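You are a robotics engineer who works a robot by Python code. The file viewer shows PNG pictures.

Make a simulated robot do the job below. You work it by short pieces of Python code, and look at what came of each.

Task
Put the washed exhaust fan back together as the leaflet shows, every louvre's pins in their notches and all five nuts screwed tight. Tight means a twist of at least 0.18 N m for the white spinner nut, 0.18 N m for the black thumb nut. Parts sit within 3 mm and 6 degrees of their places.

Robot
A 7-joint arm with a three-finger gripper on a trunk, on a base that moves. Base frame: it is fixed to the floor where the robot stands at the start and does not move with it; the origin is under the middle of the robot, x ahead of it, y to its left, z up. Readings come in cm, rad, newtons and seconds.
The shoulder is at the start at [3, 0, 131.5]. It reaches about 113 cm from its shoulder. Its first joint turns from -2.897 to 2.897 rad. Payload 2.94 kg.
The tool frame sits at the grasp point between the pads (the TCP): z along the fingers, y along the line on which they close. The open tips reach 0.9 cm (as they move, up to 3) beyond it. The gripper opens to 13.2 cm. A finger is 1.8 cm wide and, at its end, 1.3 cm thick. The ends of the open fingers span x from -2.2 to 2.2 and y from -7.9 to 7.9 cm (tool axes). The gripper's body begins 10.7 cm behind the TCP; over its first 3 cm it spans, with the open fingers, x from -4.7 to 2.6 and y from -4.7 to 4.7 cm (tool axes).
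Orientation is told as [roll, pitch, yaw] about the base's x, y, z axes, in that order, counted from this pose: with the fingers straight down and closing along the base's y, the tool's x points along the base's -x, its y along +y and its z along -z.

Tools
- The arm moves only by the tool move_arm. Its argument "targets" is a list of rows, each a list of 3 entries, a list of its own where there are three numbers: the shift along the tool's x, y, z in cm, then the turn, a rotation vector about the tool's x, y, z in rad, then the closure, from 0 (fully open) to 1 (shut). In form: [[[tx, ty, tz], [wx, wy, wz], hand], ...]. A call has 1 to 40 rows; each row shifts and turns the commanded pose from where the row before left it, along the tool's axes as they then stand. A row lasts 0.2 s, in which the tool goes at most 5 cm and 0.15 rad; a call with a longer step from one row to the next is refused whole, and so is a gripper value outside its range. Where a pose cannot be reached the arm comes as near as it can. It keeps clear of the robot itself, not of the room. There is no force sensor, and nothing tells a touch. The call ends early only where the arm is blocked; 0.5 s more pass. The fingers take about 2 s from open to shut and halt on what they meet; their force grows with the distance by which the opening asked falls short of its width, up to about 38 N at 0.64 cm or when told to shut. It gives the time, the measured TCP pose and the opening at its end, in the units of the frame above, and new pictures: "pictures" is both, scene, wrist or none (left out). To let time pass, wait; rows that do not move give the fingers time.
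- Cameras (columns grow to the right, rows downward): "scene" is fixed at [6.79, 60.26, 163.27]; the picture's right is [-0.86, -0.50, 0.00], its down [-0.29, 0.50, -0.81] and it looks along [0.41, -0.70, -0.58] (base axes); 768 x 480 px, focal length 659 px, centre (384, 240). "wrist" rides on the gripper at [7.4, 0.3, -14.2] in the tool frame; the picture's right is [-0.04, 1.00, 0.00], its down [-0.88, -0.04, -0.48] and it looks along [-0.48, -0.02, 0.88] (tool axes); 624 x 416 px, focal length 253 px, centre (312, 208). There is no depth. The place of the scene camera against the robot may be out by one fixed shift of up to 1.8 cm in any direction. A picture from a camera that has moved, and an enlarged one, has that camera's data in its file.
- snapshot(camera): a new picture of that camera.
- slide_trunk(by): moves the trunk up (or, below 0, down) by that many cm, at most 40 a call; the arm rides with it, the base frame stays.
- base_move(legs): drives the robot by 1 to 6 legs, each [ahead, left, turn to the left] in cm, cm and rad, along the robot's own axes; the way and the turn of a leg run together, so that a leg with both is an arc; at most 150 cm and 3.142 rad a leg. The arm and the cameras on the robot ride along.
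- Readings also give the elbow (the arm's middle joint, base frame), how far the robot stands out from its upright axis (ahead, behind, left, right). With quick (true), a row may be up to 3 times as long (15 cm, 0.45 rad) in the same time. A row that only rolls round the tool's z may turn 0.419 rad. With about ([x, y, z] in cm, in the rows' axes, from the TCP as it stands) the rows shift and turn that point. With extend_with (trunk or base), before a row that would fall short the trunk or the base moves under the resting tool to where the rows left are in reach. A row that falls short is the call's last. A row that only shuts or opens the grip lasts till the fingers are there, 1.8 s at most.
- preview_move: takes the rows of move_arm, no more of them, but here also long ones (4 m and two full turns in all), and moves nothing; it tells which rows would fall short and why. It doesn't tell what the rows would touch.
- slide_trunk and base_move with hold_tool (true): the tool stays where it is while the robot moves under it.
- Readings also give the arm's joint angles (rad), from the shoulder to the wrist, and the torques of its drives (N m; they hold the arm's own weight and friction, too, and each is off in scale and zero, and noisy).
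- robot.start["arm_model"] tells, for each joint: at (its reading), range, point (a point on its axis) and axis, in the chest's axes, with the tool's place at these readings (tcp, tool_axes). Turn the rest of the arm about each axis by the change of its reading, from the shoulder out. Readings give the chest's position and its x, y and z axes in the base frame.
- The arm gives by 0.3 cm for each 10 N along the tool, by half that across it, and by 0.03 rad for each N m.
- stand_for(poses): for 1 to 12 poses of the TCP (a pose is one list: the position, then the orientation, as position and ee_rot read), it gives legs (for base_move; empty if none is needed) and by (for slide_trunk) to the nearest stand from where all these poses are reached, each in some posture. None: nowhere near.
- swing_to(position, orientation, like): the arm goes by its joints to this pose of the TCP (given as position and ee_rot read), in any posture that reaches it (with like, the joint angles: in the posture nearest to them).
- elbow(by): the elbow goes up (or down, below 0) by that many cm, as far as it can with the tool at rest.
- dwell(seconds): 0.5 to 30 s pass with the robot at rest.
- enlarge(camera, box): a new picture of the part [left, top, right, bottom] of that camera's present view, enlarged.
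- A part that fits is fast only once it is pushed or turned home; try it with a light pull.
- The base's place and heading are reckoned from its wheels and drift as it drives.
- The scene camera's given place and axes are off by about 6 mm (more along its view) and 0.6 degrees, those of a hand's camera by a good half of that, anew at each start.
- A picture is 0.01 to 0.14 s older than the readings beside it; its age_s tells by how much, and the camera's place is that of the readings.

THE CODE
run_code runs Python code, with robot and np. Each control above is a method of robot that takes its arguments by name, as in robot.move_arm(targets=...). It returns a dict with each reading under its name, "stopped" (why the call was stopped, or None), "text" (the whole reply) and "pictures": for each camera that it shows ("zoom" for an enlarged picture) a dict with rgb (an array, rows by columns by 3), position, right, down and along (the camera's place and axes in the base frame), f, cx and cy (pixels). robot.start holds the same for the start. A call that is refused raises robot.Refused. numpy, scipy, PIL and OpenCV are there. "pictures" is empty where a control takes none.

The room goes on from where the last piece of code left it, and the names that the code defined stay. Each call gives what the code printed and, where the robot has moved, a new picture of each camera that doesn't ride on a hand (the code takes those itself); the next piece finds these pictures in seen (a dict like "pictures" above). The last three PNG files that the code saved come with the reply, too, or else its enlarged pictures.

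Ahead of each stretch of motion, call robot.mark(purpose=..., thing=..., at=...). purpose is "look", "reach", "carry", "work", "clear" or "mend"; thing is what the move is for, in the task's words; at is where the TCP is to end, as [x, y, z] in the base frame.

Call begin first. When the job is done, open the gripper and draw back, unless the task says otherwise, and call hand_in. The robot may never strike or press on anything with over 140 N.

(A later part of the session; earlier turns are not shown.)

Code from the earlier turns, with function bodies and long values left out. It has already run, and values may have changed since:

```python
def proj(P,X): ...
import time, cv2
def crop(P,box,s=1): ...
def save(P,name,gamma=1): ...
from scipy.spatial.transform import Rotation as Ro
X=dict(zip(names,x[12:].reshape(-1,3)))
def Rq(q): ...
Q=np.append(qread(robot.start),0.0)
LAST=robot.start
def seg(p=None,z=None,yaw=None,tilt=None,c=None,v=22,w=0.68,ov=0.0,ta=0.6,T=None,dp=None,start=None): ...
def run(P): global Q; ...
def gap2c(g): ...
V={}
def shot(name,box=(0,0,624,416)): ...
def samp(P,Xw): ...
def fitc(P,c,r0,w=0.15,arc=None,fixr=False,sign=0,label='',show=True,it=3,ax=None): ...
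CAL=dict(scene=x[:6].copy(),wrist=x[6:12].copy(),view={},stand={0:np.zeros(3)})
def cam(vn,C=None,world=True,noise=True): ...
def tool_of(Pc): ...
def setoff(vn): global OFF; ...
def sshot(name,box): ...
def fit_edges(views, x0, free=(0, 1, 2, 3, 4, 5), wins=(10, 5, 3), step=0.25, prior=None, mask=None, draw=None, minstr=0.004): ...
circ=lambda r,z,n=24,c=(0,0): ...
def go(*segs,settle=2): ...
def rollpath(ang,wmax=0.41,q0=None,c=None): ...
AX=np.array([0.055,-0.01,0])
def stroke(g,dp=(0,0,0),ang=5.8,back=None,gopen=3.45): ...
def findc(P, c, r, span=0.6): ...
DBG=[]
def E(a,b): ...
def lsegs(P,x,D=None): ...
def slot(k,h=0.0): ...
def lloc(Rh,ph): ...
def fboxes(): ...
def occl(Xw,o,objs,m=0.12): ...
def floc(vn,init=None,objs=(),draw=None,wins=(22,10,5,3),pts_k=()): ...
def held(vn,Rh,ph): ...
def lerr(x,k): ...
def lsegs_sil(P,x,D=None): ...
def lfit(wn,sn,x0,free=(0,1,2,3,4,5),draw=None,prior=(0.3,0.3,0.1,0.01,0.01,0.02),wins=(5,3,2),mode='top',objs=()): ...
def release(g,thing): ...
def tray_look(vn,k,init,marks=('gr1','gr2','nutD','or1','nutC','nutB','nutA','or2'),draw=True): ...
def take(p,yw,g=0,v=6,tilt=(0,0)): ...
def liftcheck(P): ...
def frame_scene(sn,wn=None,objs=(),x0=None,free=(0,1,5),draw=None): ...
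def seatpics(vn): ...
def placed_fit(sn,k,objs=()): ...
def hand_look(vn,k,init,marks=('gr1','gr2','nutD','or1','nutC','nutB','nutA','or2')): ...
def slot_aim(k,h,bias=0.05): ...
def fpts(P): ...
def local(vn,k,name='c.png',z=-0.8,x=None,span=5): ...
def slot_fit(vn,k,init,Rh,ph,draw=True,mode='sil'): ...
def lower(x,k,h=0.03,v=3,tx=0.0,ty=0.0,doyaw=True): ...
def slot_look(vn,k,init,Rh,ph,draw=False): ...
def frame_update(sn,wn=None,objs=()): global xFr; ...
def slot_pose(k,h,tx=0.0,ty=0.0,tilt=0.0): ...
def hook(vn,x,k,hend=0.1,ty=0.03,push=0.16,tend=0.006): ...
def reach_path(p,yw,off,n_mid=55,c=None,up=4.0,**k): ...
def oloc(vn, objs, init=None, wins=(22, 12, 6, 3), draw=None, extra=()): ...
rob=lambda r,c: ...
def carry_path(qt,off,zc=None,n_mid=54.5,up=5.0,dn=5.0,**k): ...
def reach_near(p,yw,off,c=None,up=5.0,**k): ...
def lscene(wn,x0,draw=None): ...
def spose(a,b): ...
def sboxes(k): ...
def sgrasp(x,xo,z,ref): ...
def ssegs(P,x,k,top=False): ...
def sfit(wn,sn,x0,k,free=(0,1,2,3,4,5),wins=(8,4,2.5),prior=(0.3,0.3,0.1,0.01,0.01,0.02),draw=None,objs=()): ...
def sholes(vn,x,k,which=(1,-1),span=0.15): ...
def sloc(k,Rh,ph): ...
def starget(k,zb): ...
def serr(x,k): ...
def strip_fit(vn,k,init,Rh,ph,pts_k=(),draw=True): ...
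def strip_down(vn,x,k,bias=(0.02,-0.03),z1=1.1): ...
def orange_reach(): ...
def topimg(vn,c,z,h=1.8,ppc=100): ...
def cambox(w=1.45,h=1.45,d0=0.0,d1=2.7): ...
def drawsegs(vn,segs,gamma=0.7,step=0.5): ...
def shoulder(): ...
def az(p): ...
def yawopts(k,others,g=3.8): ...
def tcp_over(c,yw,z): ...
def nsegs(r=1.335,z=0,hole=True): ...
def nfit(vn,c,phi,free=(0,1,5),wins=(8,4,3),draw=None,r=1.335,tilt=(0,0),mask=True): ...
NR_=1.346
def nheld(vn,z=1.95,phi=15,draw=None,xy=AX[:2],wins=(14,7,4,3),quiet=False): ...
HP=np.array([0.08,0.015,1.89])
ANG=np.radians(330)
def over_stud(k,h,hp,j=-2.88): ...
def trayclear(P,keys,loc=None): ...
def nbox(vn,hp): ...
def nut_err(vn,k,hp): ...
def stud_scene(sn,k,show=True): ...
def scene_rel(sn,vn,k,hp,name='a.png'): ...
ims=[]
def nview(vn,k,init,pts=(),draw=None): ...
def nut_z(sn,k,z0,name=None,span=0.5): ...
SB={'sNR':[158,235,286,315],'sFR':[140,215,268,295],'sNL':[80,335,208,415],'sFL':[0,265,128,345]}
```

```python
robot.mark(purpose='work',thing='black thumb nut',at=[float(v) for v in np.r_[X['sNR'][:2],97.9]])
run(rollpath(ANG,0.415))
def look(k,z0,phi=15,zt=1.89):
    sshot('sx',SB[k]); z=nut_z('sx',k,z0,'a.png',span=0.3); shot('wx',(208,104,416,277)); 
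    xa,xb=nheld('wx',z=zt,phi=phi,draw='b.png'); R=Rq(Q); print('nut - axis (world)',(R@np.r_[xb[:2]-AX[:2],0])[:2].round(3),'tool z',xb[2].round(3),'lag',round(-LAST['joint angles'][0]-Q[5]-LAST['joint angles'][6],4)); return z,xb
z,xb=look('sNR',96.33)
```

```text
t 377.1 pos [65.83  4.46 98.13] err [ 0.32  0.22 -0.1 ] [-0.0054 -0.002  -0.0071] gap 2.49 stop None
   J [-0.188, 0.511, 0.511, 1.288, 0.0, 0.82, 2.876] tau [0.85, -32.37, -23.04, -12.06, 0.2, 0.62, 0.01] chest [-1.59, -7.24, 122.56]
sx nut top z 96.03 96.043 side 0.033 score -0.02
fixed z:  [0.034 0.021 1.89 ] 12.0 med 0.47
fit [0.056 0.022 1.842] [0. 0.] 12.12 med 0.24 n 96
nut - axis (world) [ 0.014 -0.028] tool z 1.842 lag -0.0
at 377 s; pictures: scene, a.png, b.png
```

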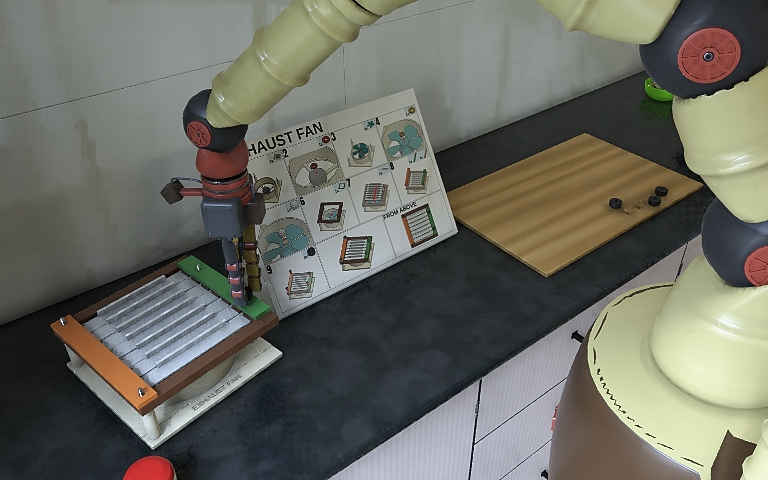

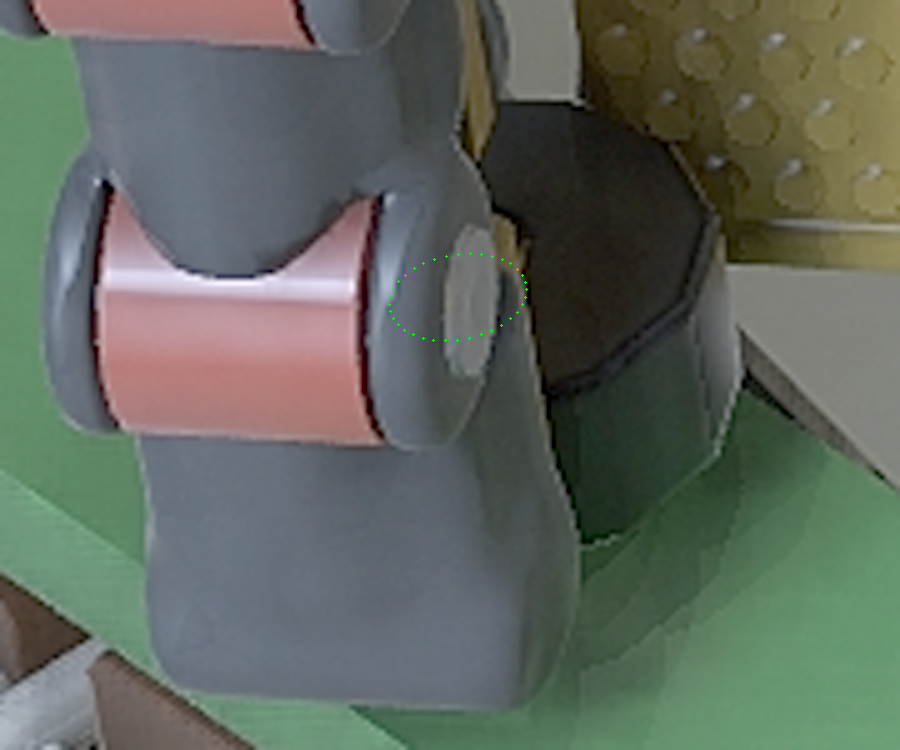

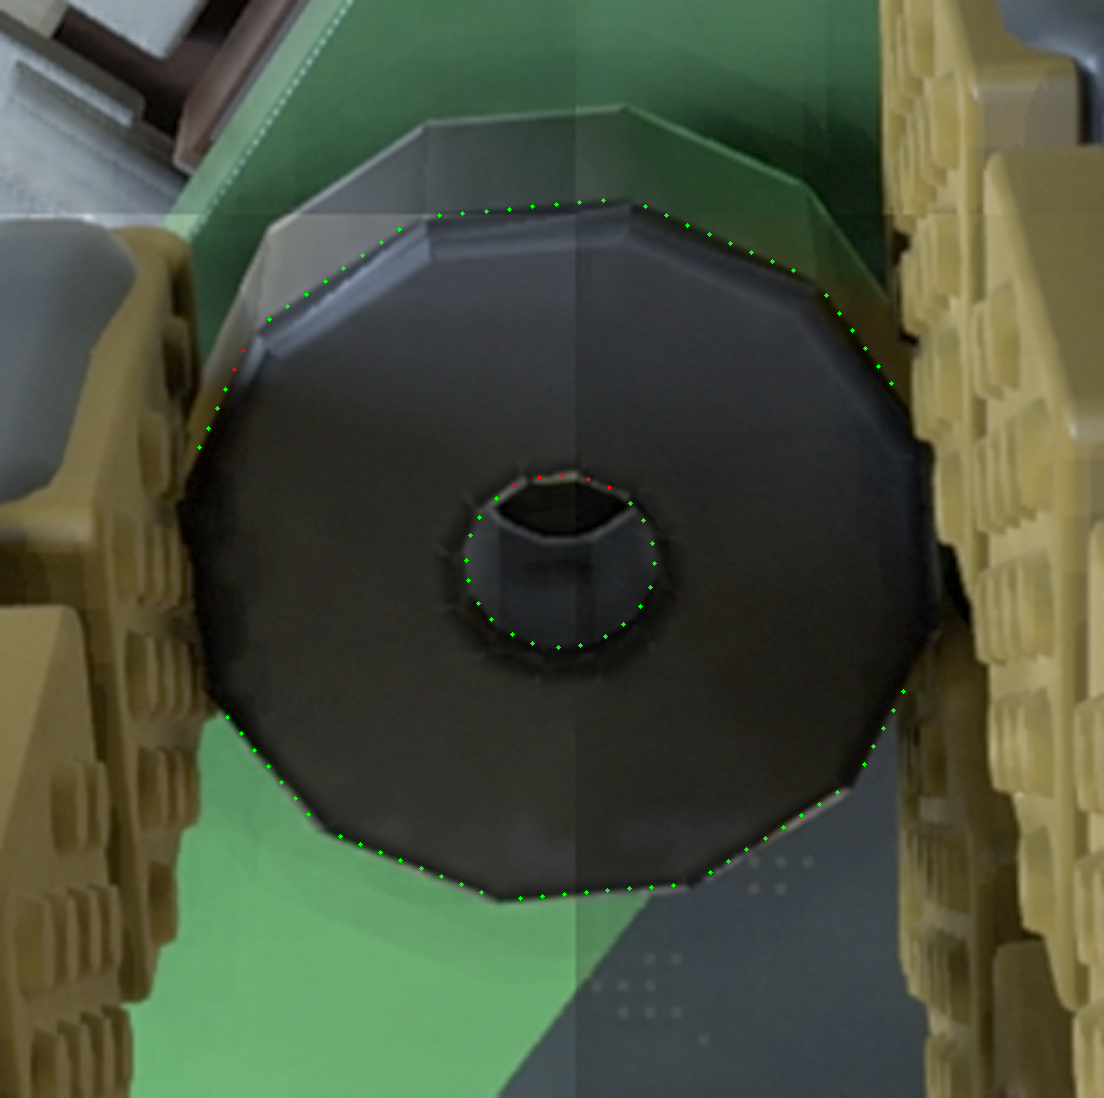

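```python
import io,contextlib
def hand_mask(q,gap):
    Rt=Rq(q); pt=q[:3]; g=gap/2
    def m(Xw,o):
        a=(Xw-pt)@Rt; oo=(o-pt)@Rt; ok=np.ones(len(Xw),bool); d=oo-a; d/=np.linalg.norm(d,axis=1)[:,None]
        for s in np.arange(0.0,14,0.08):
            w=a+s*d; z=w[:,2]; yo=g+np.where(z<1.6,2.3,1.55); x=np.abs(w[:,0]-0.055)
            ok&=~((z<3.05)&(((w[:,1]>g-0.08)&(w[:,1]<yo)&(x<2.5))|((-w[:,1]>g-0.08)&(-w[:,1]<yo)&(x<1.15))))
        return ok
    return m
def nut_z2(sn,k,z0,phi_tool,q=None,gap=None,name='a.png',free=(2,)):
    P=cam(sn); q=(Q if q is None else q).copy(); q[:2]=tcp_over(X[k],q[5],0)[:2]; q[2]=z0+1.87; q[3:5]=0; hm=hand_mask(q,gap or LAST['finger_gap'])
    v=Rq(q)@[np.cos(np.radians(phi_tool)),np.sin(np.radians(phi_tool)),0]; phi=np.arctan2(v[1],v[0]); d=(X[k]-P['position'])[:2]; d/=np.linalg.norm(d)
    R=Ro.from_rotvec([0,0,phi]).as_matrix(); S=[]
    for a,b in circ(NR_,-0.03,12):
        m_=(R@(a+b)/2)[:2]; cs=m_@d/np.linalg.norm(m_)
        if cs>0.15: S.append((a,b))
        elif cs<-0.15: S.append((a-[0,0,NB-0.06],b-[0,0,NB-0.06]))
    best=None
    for zz in z0+np.array([-0.12,0,0.12]):
        buf=io.StringIO()
        with contextlib.redirect_stdout(buf): x=fit_edges([(P,S)],np.r_[X[k][:2],zz,0,0,phi],free=free,wins=(4,3,2),step=0.08,mask=lambda vi,Xw,uv:hm(Xw,P['position']))
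        med=float(buf.getvalue().split('med')[1].split()[0]); 
        if best is None or med<best[0]: best=(med,x)
    x=fit_edges([(P,S)],best[1],free=free,wins=(2,),step=0.08,mask=lambda vi,Xw,uv:hm(Xw,P['position']),draw=[name] if name else None); return x[2]
NB=1.1
qd=V['nAd']['Q']; 
for NB in(1.0,1.1,1.2): nut_z2('s_nAd','sNR',96.6,14.3,q=qd,gap=2.55,name='b.png' if NB==1.1 else None)
NB=1.1; nut_z2('sx','sNR',96.33,12.1)
```

```text
fit [65.829  4.319 96.523] [0. 0.] -18.31 med 0.5 n 41
fit [65.829  4.319 96.621] [0. 0.] -18.31 med 0.44 n 41
fit [65.829  4.319 96.655] [0. 0.] -18.31 med 0.95 n 41
fit [65.829  4.319 96.356] [0. 0.] 13.89 med 0.45 n 28
at 377 s; pictures: b.png, a.png
```

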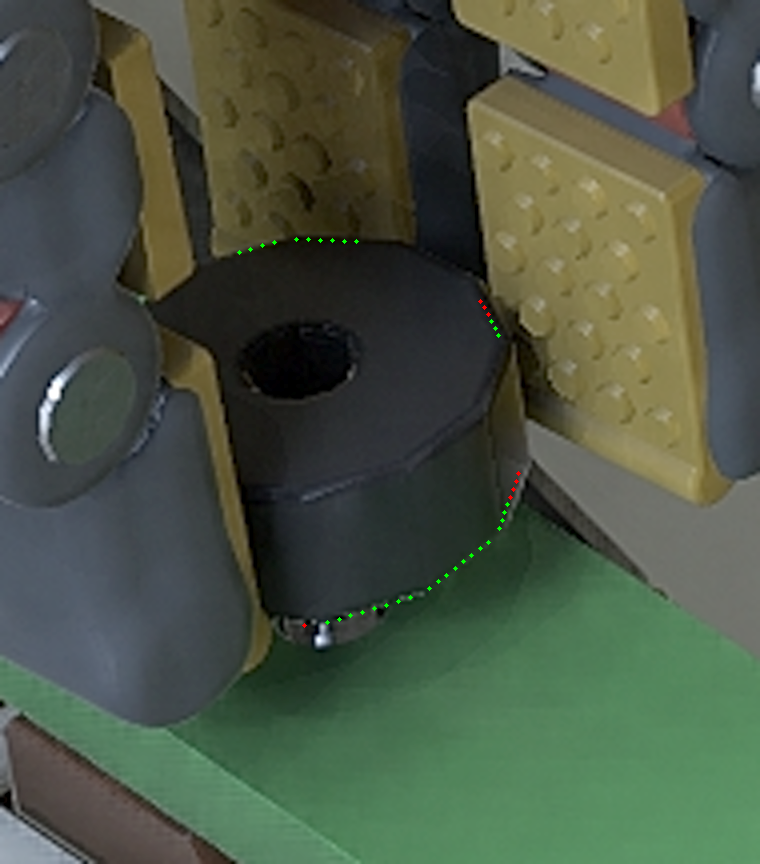

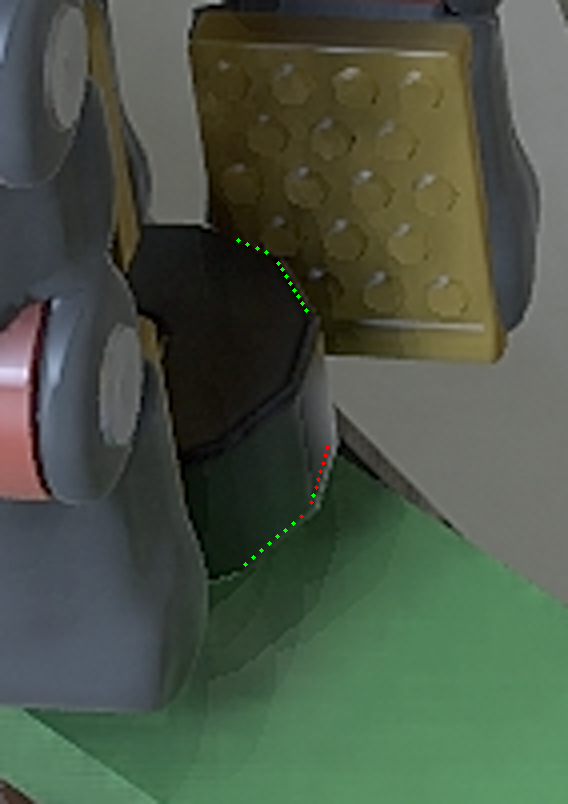

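```python
def look(k,z0,phi=15,zt=1.88,pic=True):
    shot('wx',(208,104,416,277)); sshot('sx',SB[k]); xa,xb=nheld('wx',z=zt,phi=phi,draw='b.png' if pic else None); R=Rq(Q)
    print('nut - axis (world)',(R@np.r_[xb[:2]-AX[:2],0])[:2].round(3),'tool z',xb[2].round(3),'lag',round(-LAST['joint angles'][0]-Q[5]-LAST['joint angles'][6],4))
    z=nut_z2('sx',k,z0,np.degrees(xb[5])); return z,xb
stroke(2.4,dp=(-0.06,0,-0.04),ang=ANG,back=ANG,gopen=3.4)
z,xb=look('sNR',96.26)
```

```text
t 385.7 pos [65.8   4.47 98.04] err [ 0.35  0.23 -0.15] [-0.0072 -0.0029 -0.0091] gap 2.49 stop None
   J [-0.188, 0.513, 0.51, 1.292, -0.003, 0.817, 2.883] tau [0.39, -33.12, -22.56, -10.8, -0.05, 0.76, -0.07] chest [-1.59, -7.21, 122.56]
fixed z:  [0.035 0.072 1.88 ] 10.4 med 0.72
fit [0.092 0.071 1.764] [0. 0.] 8.87 med 0.25 n 96
nut - axis (world) [ 0.069 -0.057] tool z 1.764 lag -0.007
fit [65.829  4.319 96.266] [0. 0.] 17.12 med 0.27 n 28
at 386 s; pictures: scene, b.png, a.png
```

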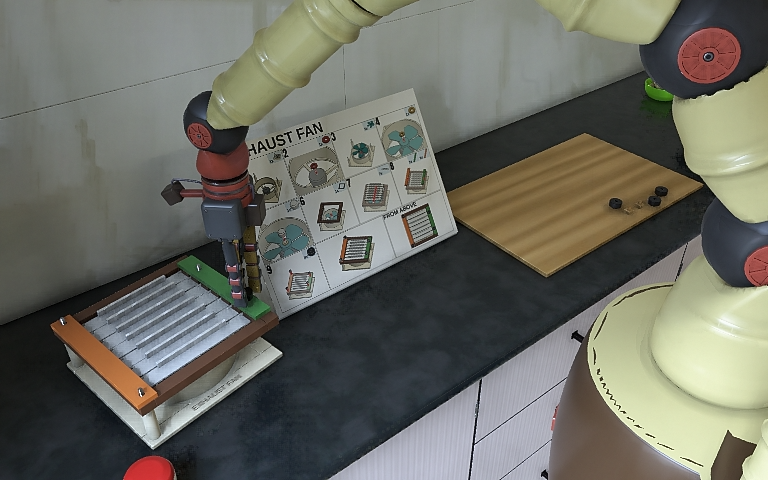

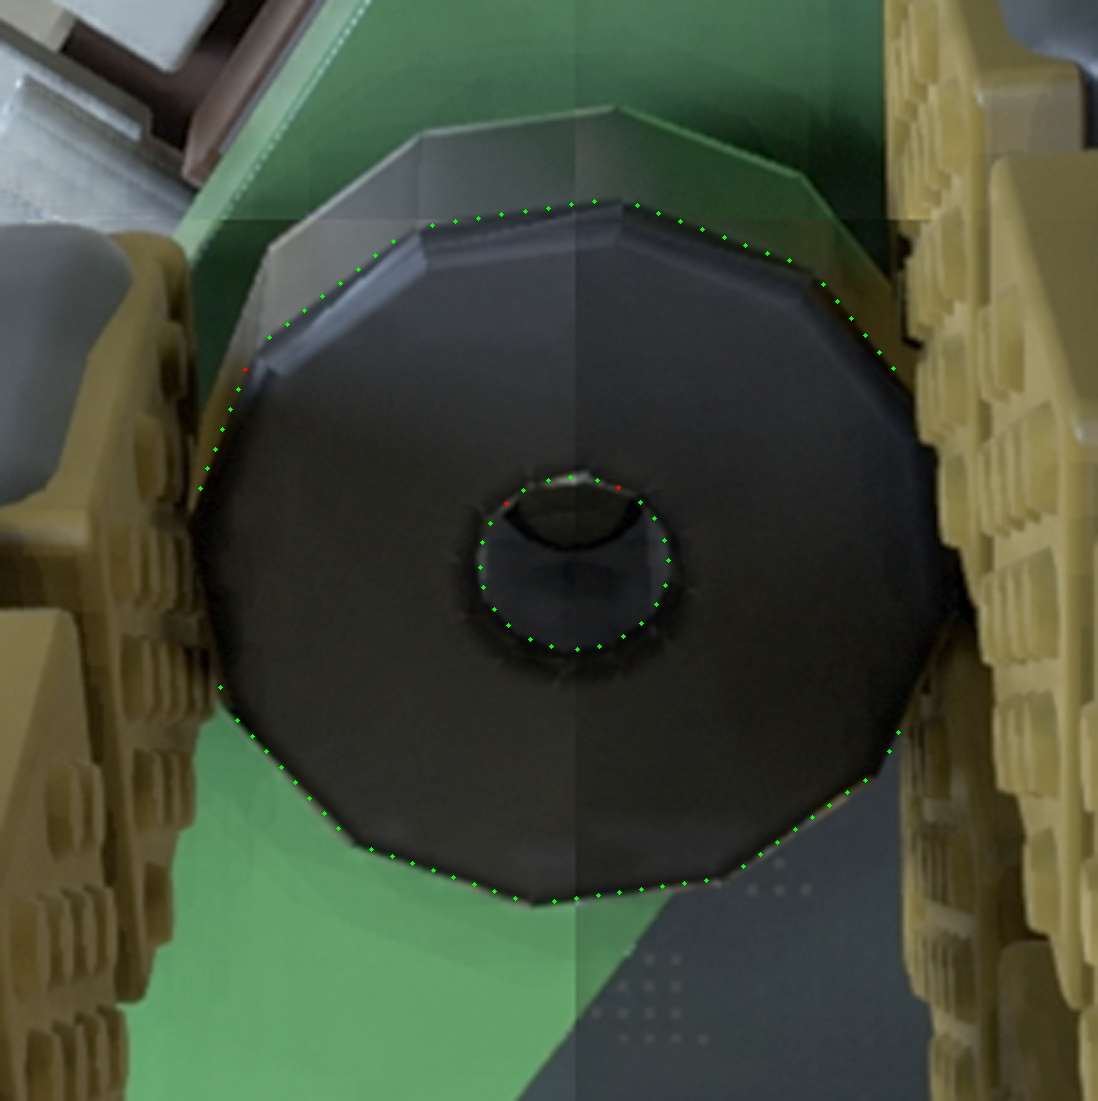

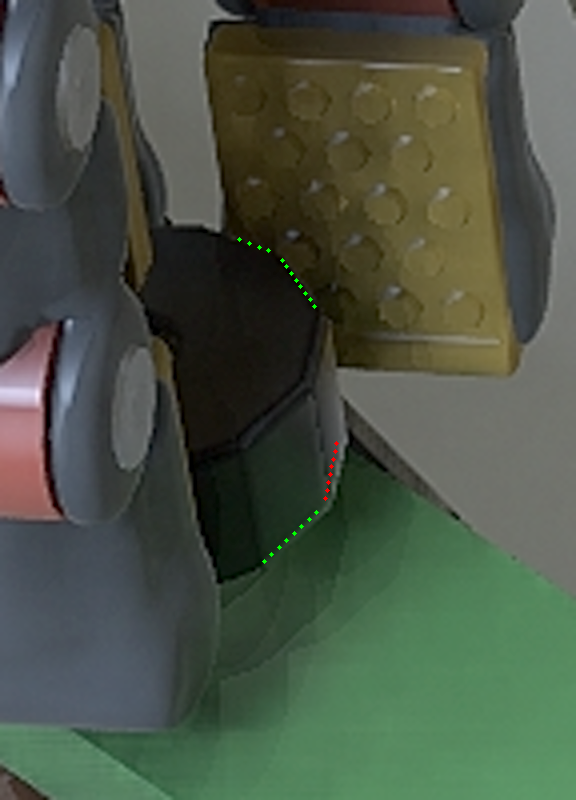

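```python
stroke(2.38,dp=(0.02,-0.02,-0.04),ang=ANG,back=ANG+0.05,gopen=3.4)
z,xb=look('sNR',96.17,phi=9)
```

```text
t 394.7 pos [65.75  4.59 98.02] err [ 0.28  0.37 -0.13] [-0.0075  0.0001 -0.006 ] gap 2.49 stop None
   J [-0.188, 0.518, 0.504, 1.292, -0.002, 0.82, 2.827] tau [0.08, -32.62, -24.8, -12.97, 0.14, -0.15, -0.04] chest [-1.67, -7.27, 122.56]
fixed z:  [0.158 0.052 1.88 ] 10.7 med 0.25
fit [0.162 0.052 1.871] [0. 0.] 10.67 med 0.23 n 95
nut - axis (world) [ 0.124 -0.003] tool z 1.871 lag -0.001
fit [65.829  4.319 96.156] [0. 0.] 18.18 med 0.38 n 28
at 395 s; pictures: scene, b.png, a.png
```

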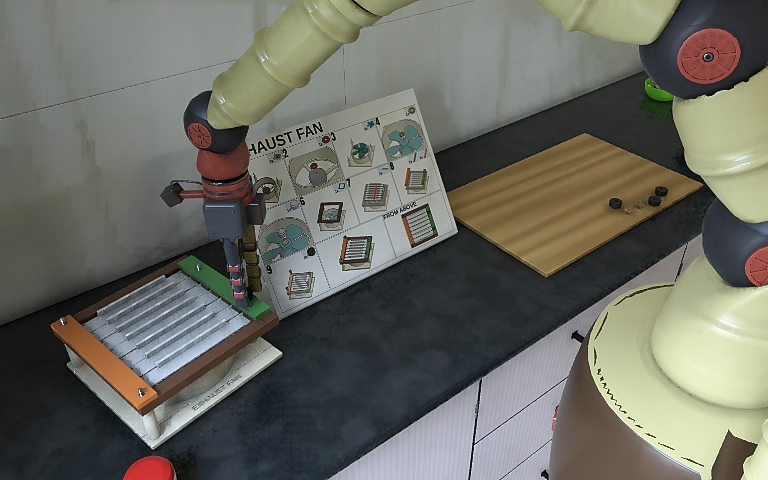

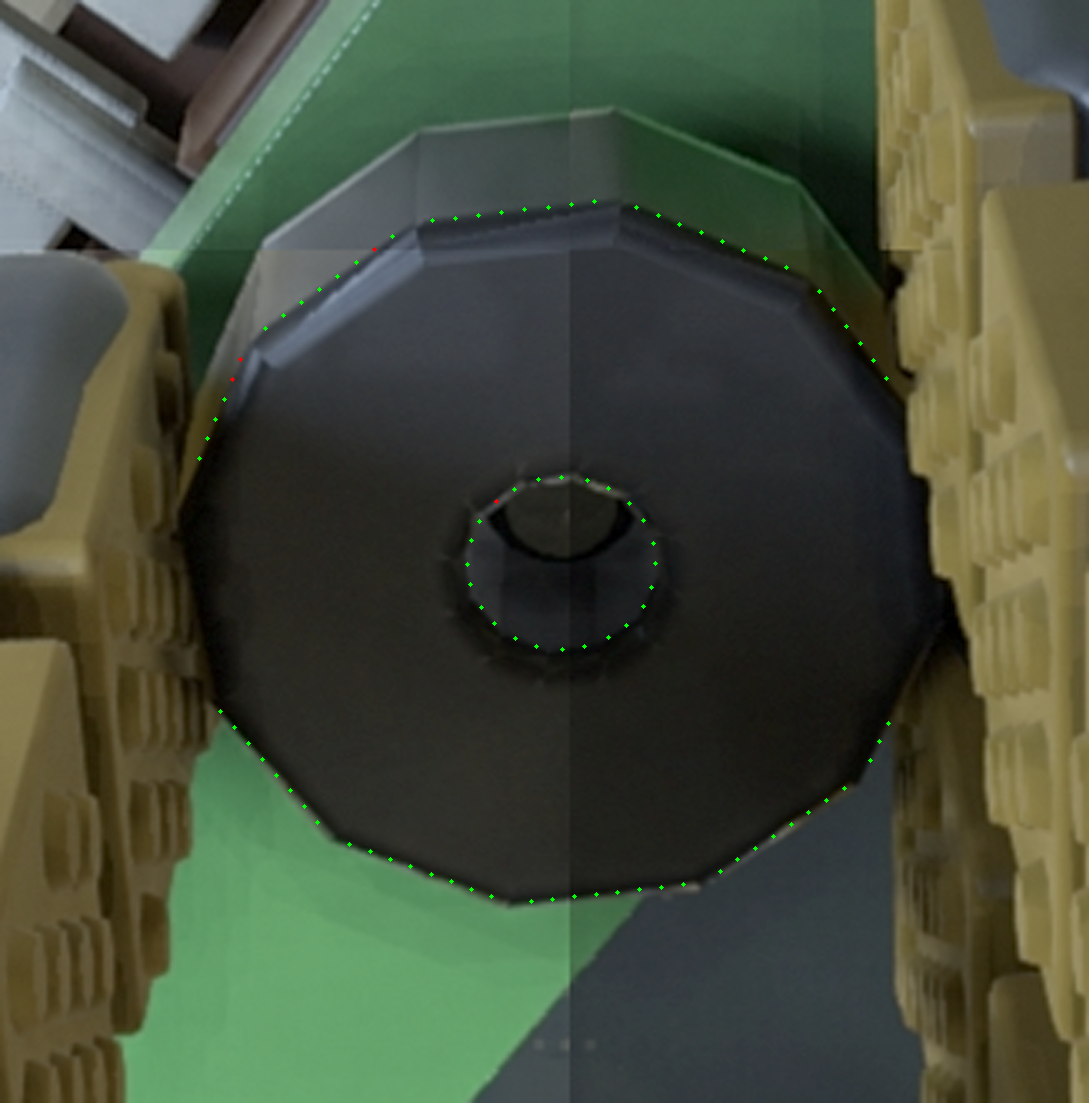

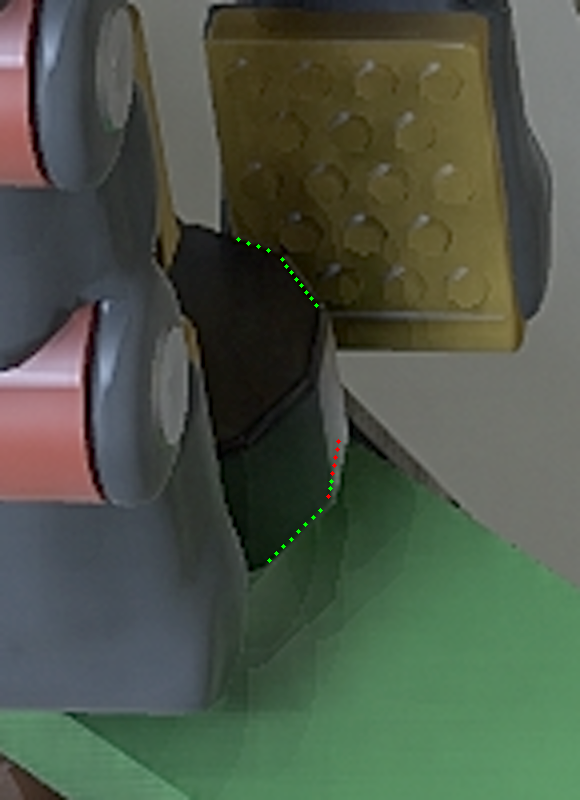

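```python
stroke(2.38,dp=(0.06,-0.01,-0.08),ang=ANG,back=ANG+0.03,gopen=3.4)
z,xb=look('sNR',96.07,phi=11)
```

```text
t 403.5 pos [66.07  4.53 97.99] err [ 0.54  0.32 -0.08] [ 0.001   0.0014 -0.015 ] gap 2.49 stop None
   J [-0.185, 0.522, 0.503, 1.292, 0.007, 0.819, 2.796] tau [2.26, -35.61, -24.83, -11.92, -0.36, 0.46, -0.13] chest [-1.72, -7.28, 122.6]
fixed z:  [-0.005 -0.012  1.88 ] 7.6 med 0.29
fit [ 0.008 -0.012  1.85 ] [0. 0.] 7.76 med 0.24 n 95
nut - axis (world) [-0.041 -0.022] tool z 1.85 lag -0.003
fit [65.829  4.319 96.075] [0. 0.] 22.82 med 0.25 n 19
at 403 s; pictures: scene, b.png, a.png
```

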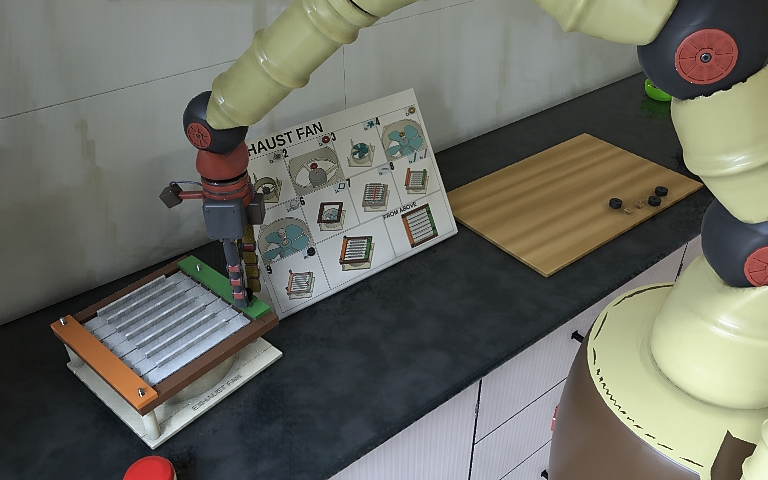

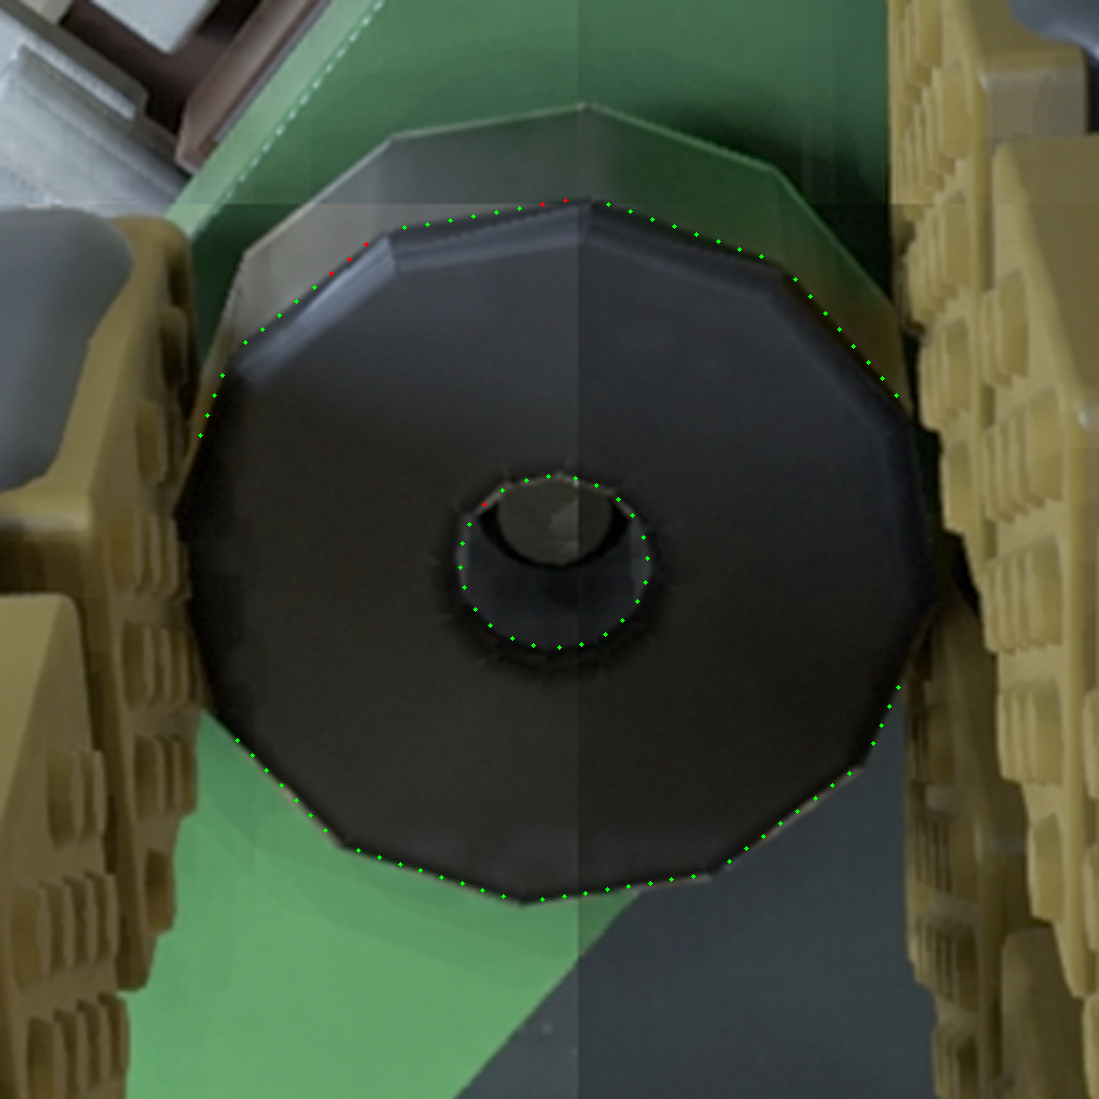

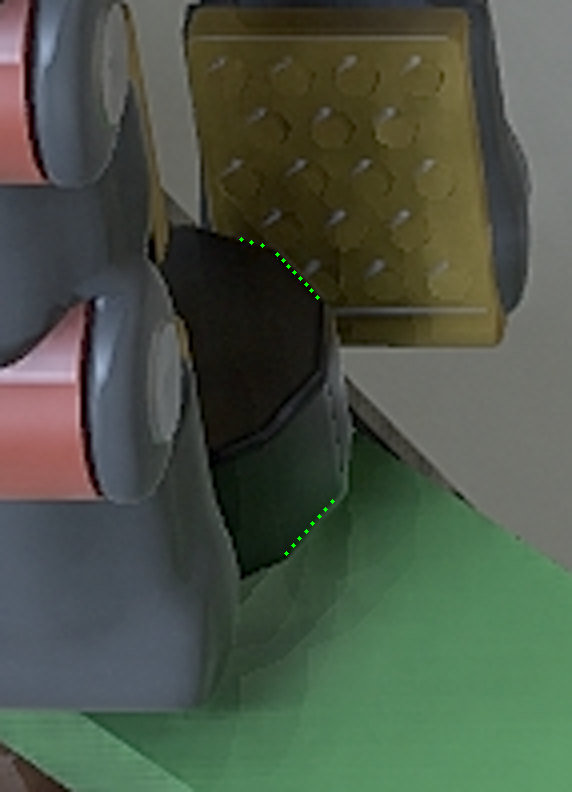

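```python
stroke(2.38,dp=(-0.03,-0.01,-0.06),ang=np.radians(195),back=np.radians(307),gopen=3.4)
z,xb=look('sNR',96.02,phi=None)
```

```text
t 411.8 pos [65.96  4.57 97.96] err [ 0.46  0.37 -0.05] [-0.0072  0.0045 -0.0068] gap 2.55 stop None
   J [-0.188, 0.525, 0.501, 1.288, -0.003, 0.826, 0.843] tau [1.27, -33.71, -23.95, -12.9, -0.03, -0.24, -0.05] chest [-1.76, -7.31, 122.52]
fixed z:  [ 0.09  -0.007  1.88 ] 0.8 med 0.26
fit [ 0.073 -0.007  1.919] [0. 0.] 0.85 med 0.25 n 92
nut - axis (world) [-0.013  0.013] tool z 1.919 lag -0.0018
fit [65.829  4.319 96.021] [0. 0.] 141.73 med 0.48 n 58
at 412 s; pictures: scene, b.png, a.png
```

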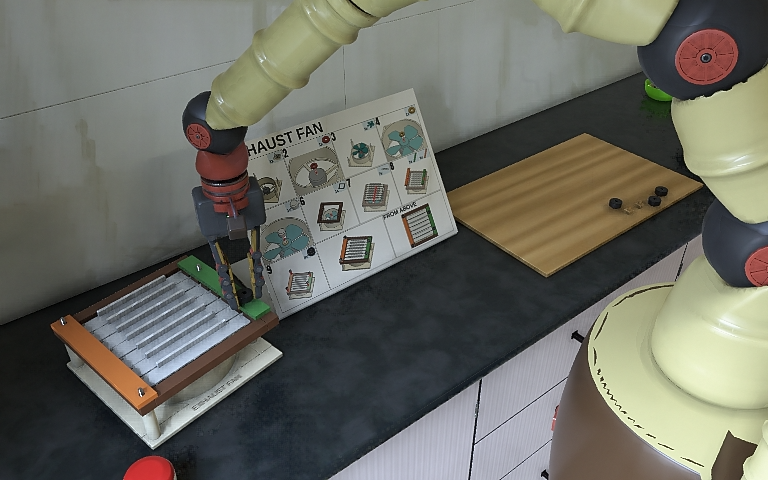

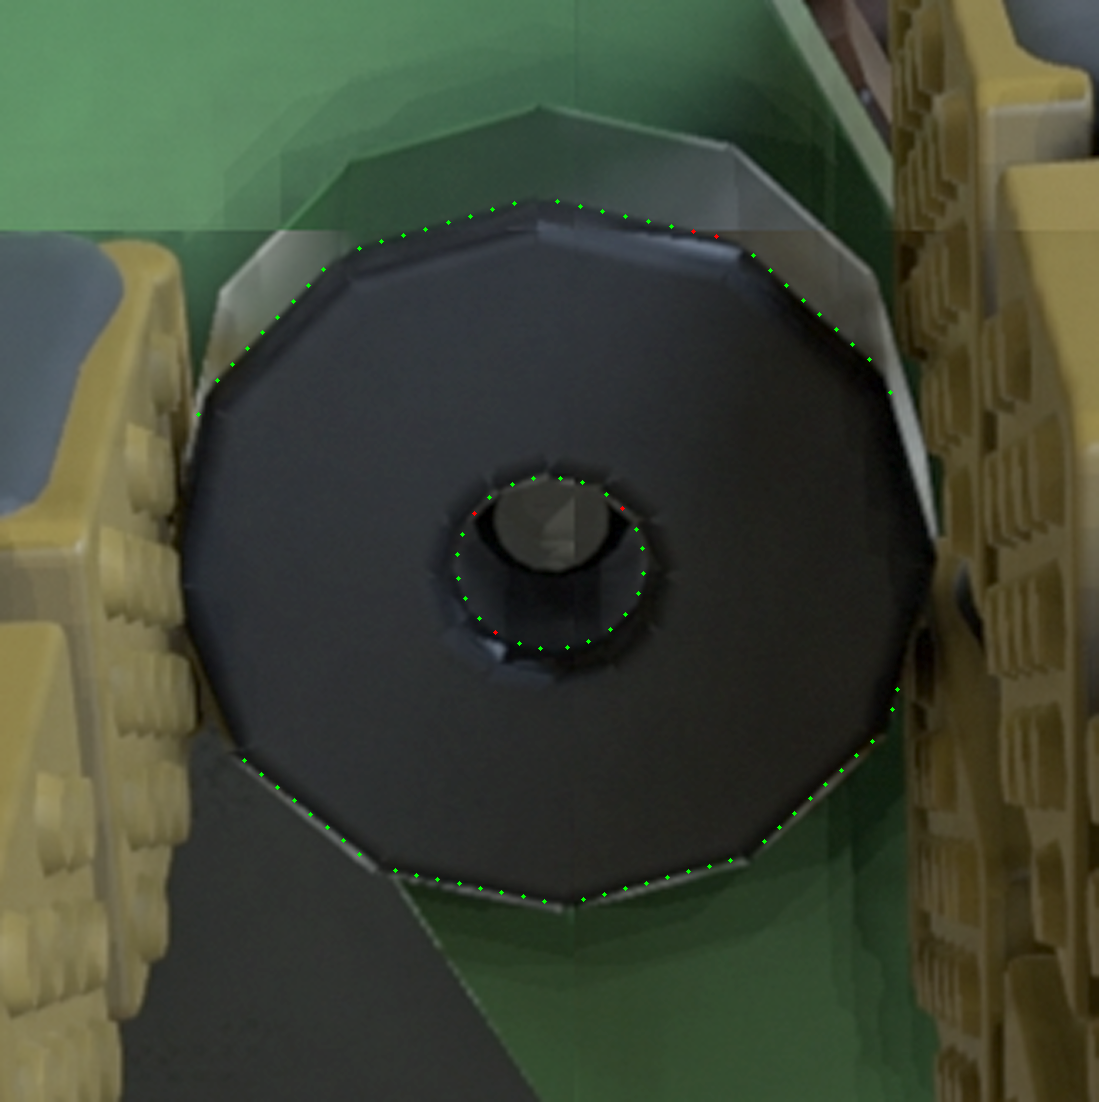

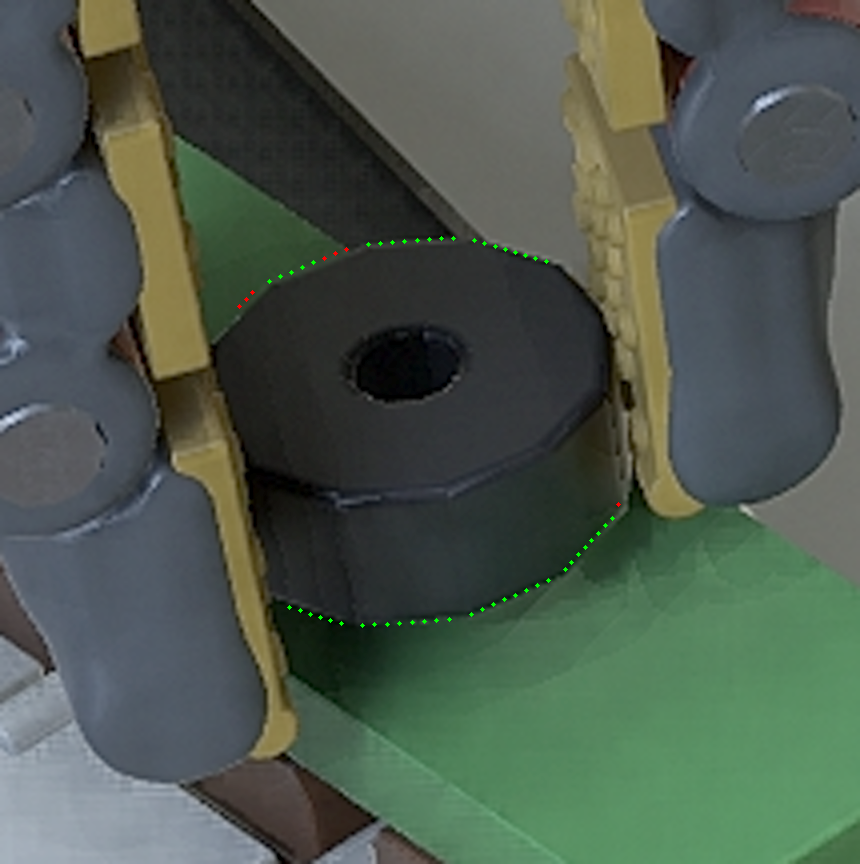

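```python
run(rollpath(np.radians(42),0.415)); z,xb=look('sNR',96.01,phi=None)
```

```text
t 413.0 pos [65.94  4.46 97.99] err [ 0.44  0.26 -0.02] [-0.0002  0.0037 -0.0088] gap 2.51 stop None
   J [-0.185, 0.525, 0.501, 1.288, 0.007, 0.826, 1.569] tau [3.1, -33.44, -23.95, -12.37, -0.37, -0.14, -0.04] chest [-1.74, -7.29, 122.52]
fixed z:  [ 0.033 -0.02   1.88 ] 19.7 med 0.26
fit [ 0.018 -0.021  1.916] [0. 0.] 19.63 med 0.18 n 94
nut - axis (world) [-0.004 -0.038] tool z 1.916 lag 0.0022
fit [65.829  4.319 96.023] [0. 0.] 80.95 med 0.84 n 42
at 413 s; pictures: scene, b.png, a.png
```

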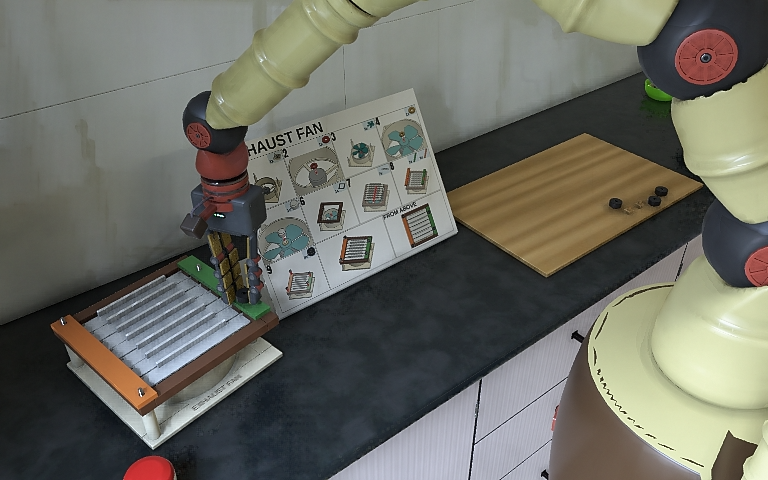

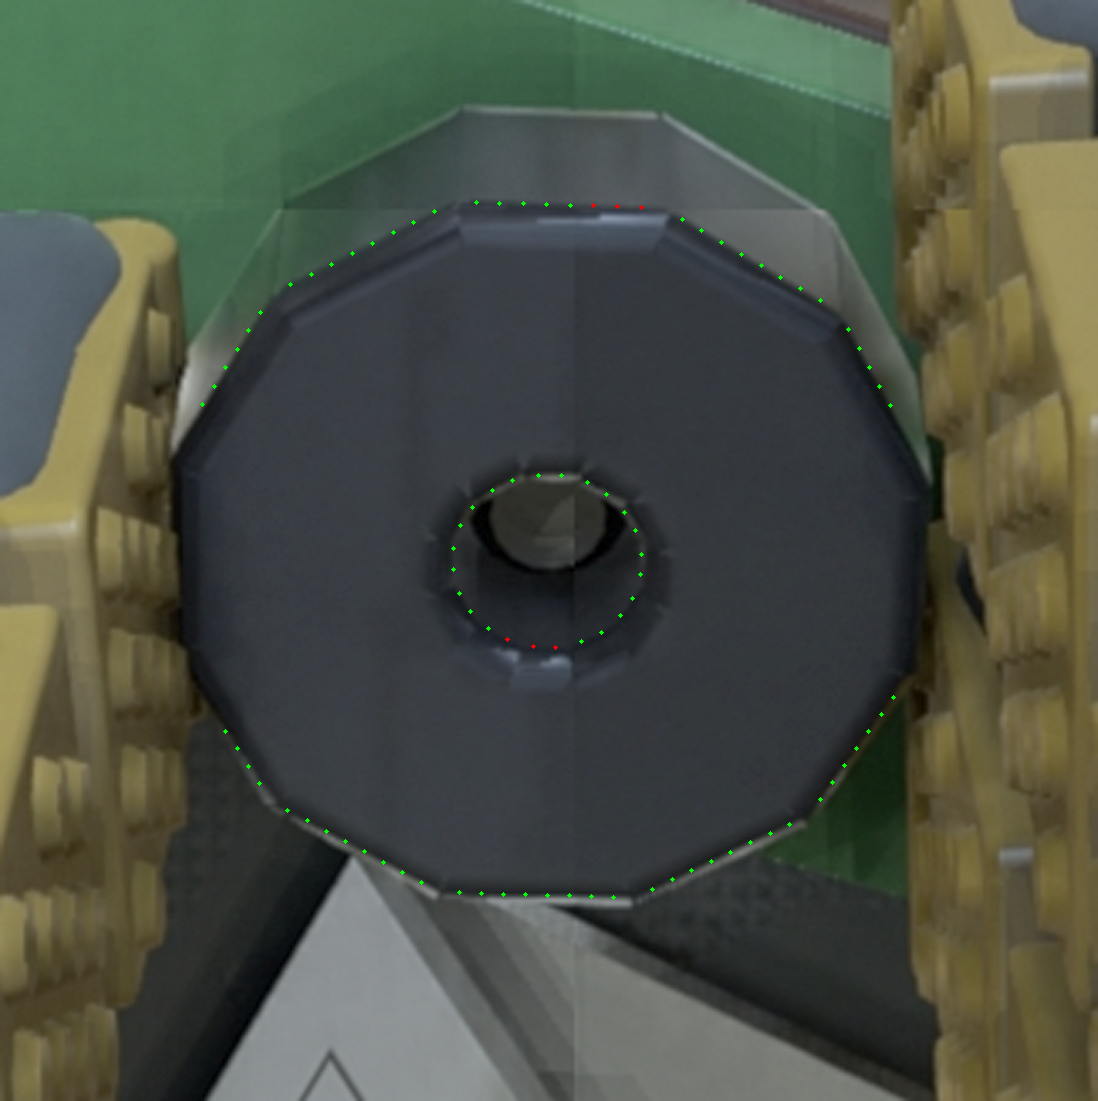

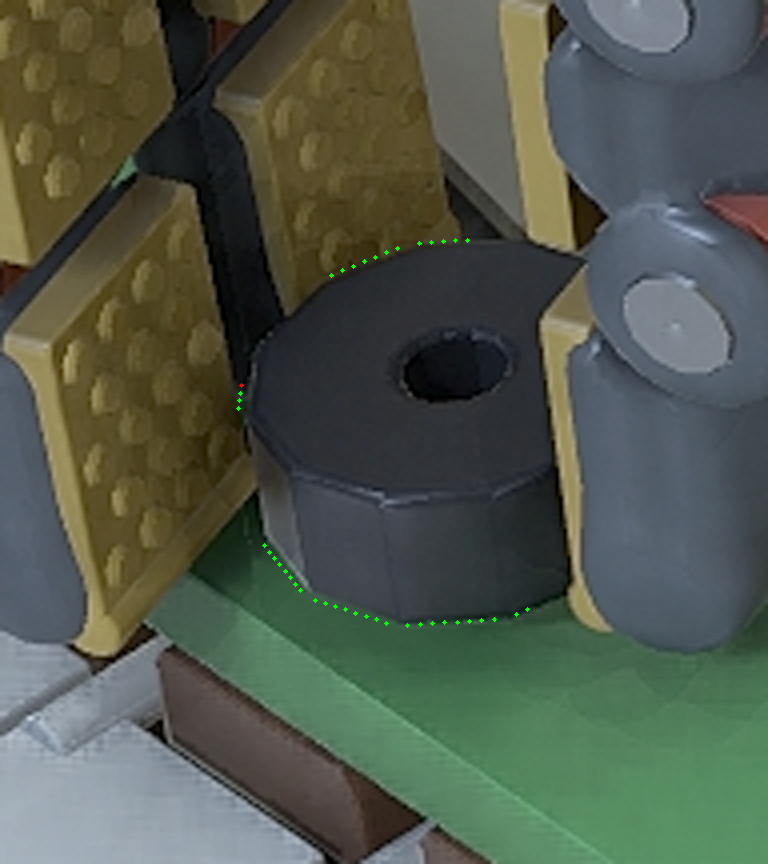

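```python
def tighten(ang,g=None):
    q=Q.copy(); L=[]
    if g is not None: q[6]=gap2c(g); L.append(q[None].copy())
    n=max(1,int(np.ceil(ang/0.07)))
    for i in range(n): q=q.copy(); q[5]-=ang/n; L.append(q[None])
    return run(np.vstack(L))
tighten(0.13,1.85); z,xb=look('sNR',96.01,phi=None)
```

```text
t 414.4 pos [65.94  4.45 97.98] err [ 0.44  0.25 -0.03] [-0.0031  0.0031  0.0032] gap 2.51 stop None
   J [-0.187, 0.522, 0.503, 1.29, 0.003, 0.82, 1.691] tau [3.06, -33.4, -24.14, -12.95, -0.26, 0.35, 0.27] chest [-1.74, -7.26, 122.52]
fixed z:  [ 0.036 -0.018  1.88 ] 19.5 med 0.32
fit [ 0.019 -0.019  1.922] [0. 0.] 19.33 med 0.21 n 94
nut - axis (world) [-0.007 -0.037] tool z 1.922 lag 0.0122
fit [65.829  4.319 96.029] [0. 0.] 73.8 med 0.47 n 36
at 414 s; pictures: scene, b.png, a.png
```

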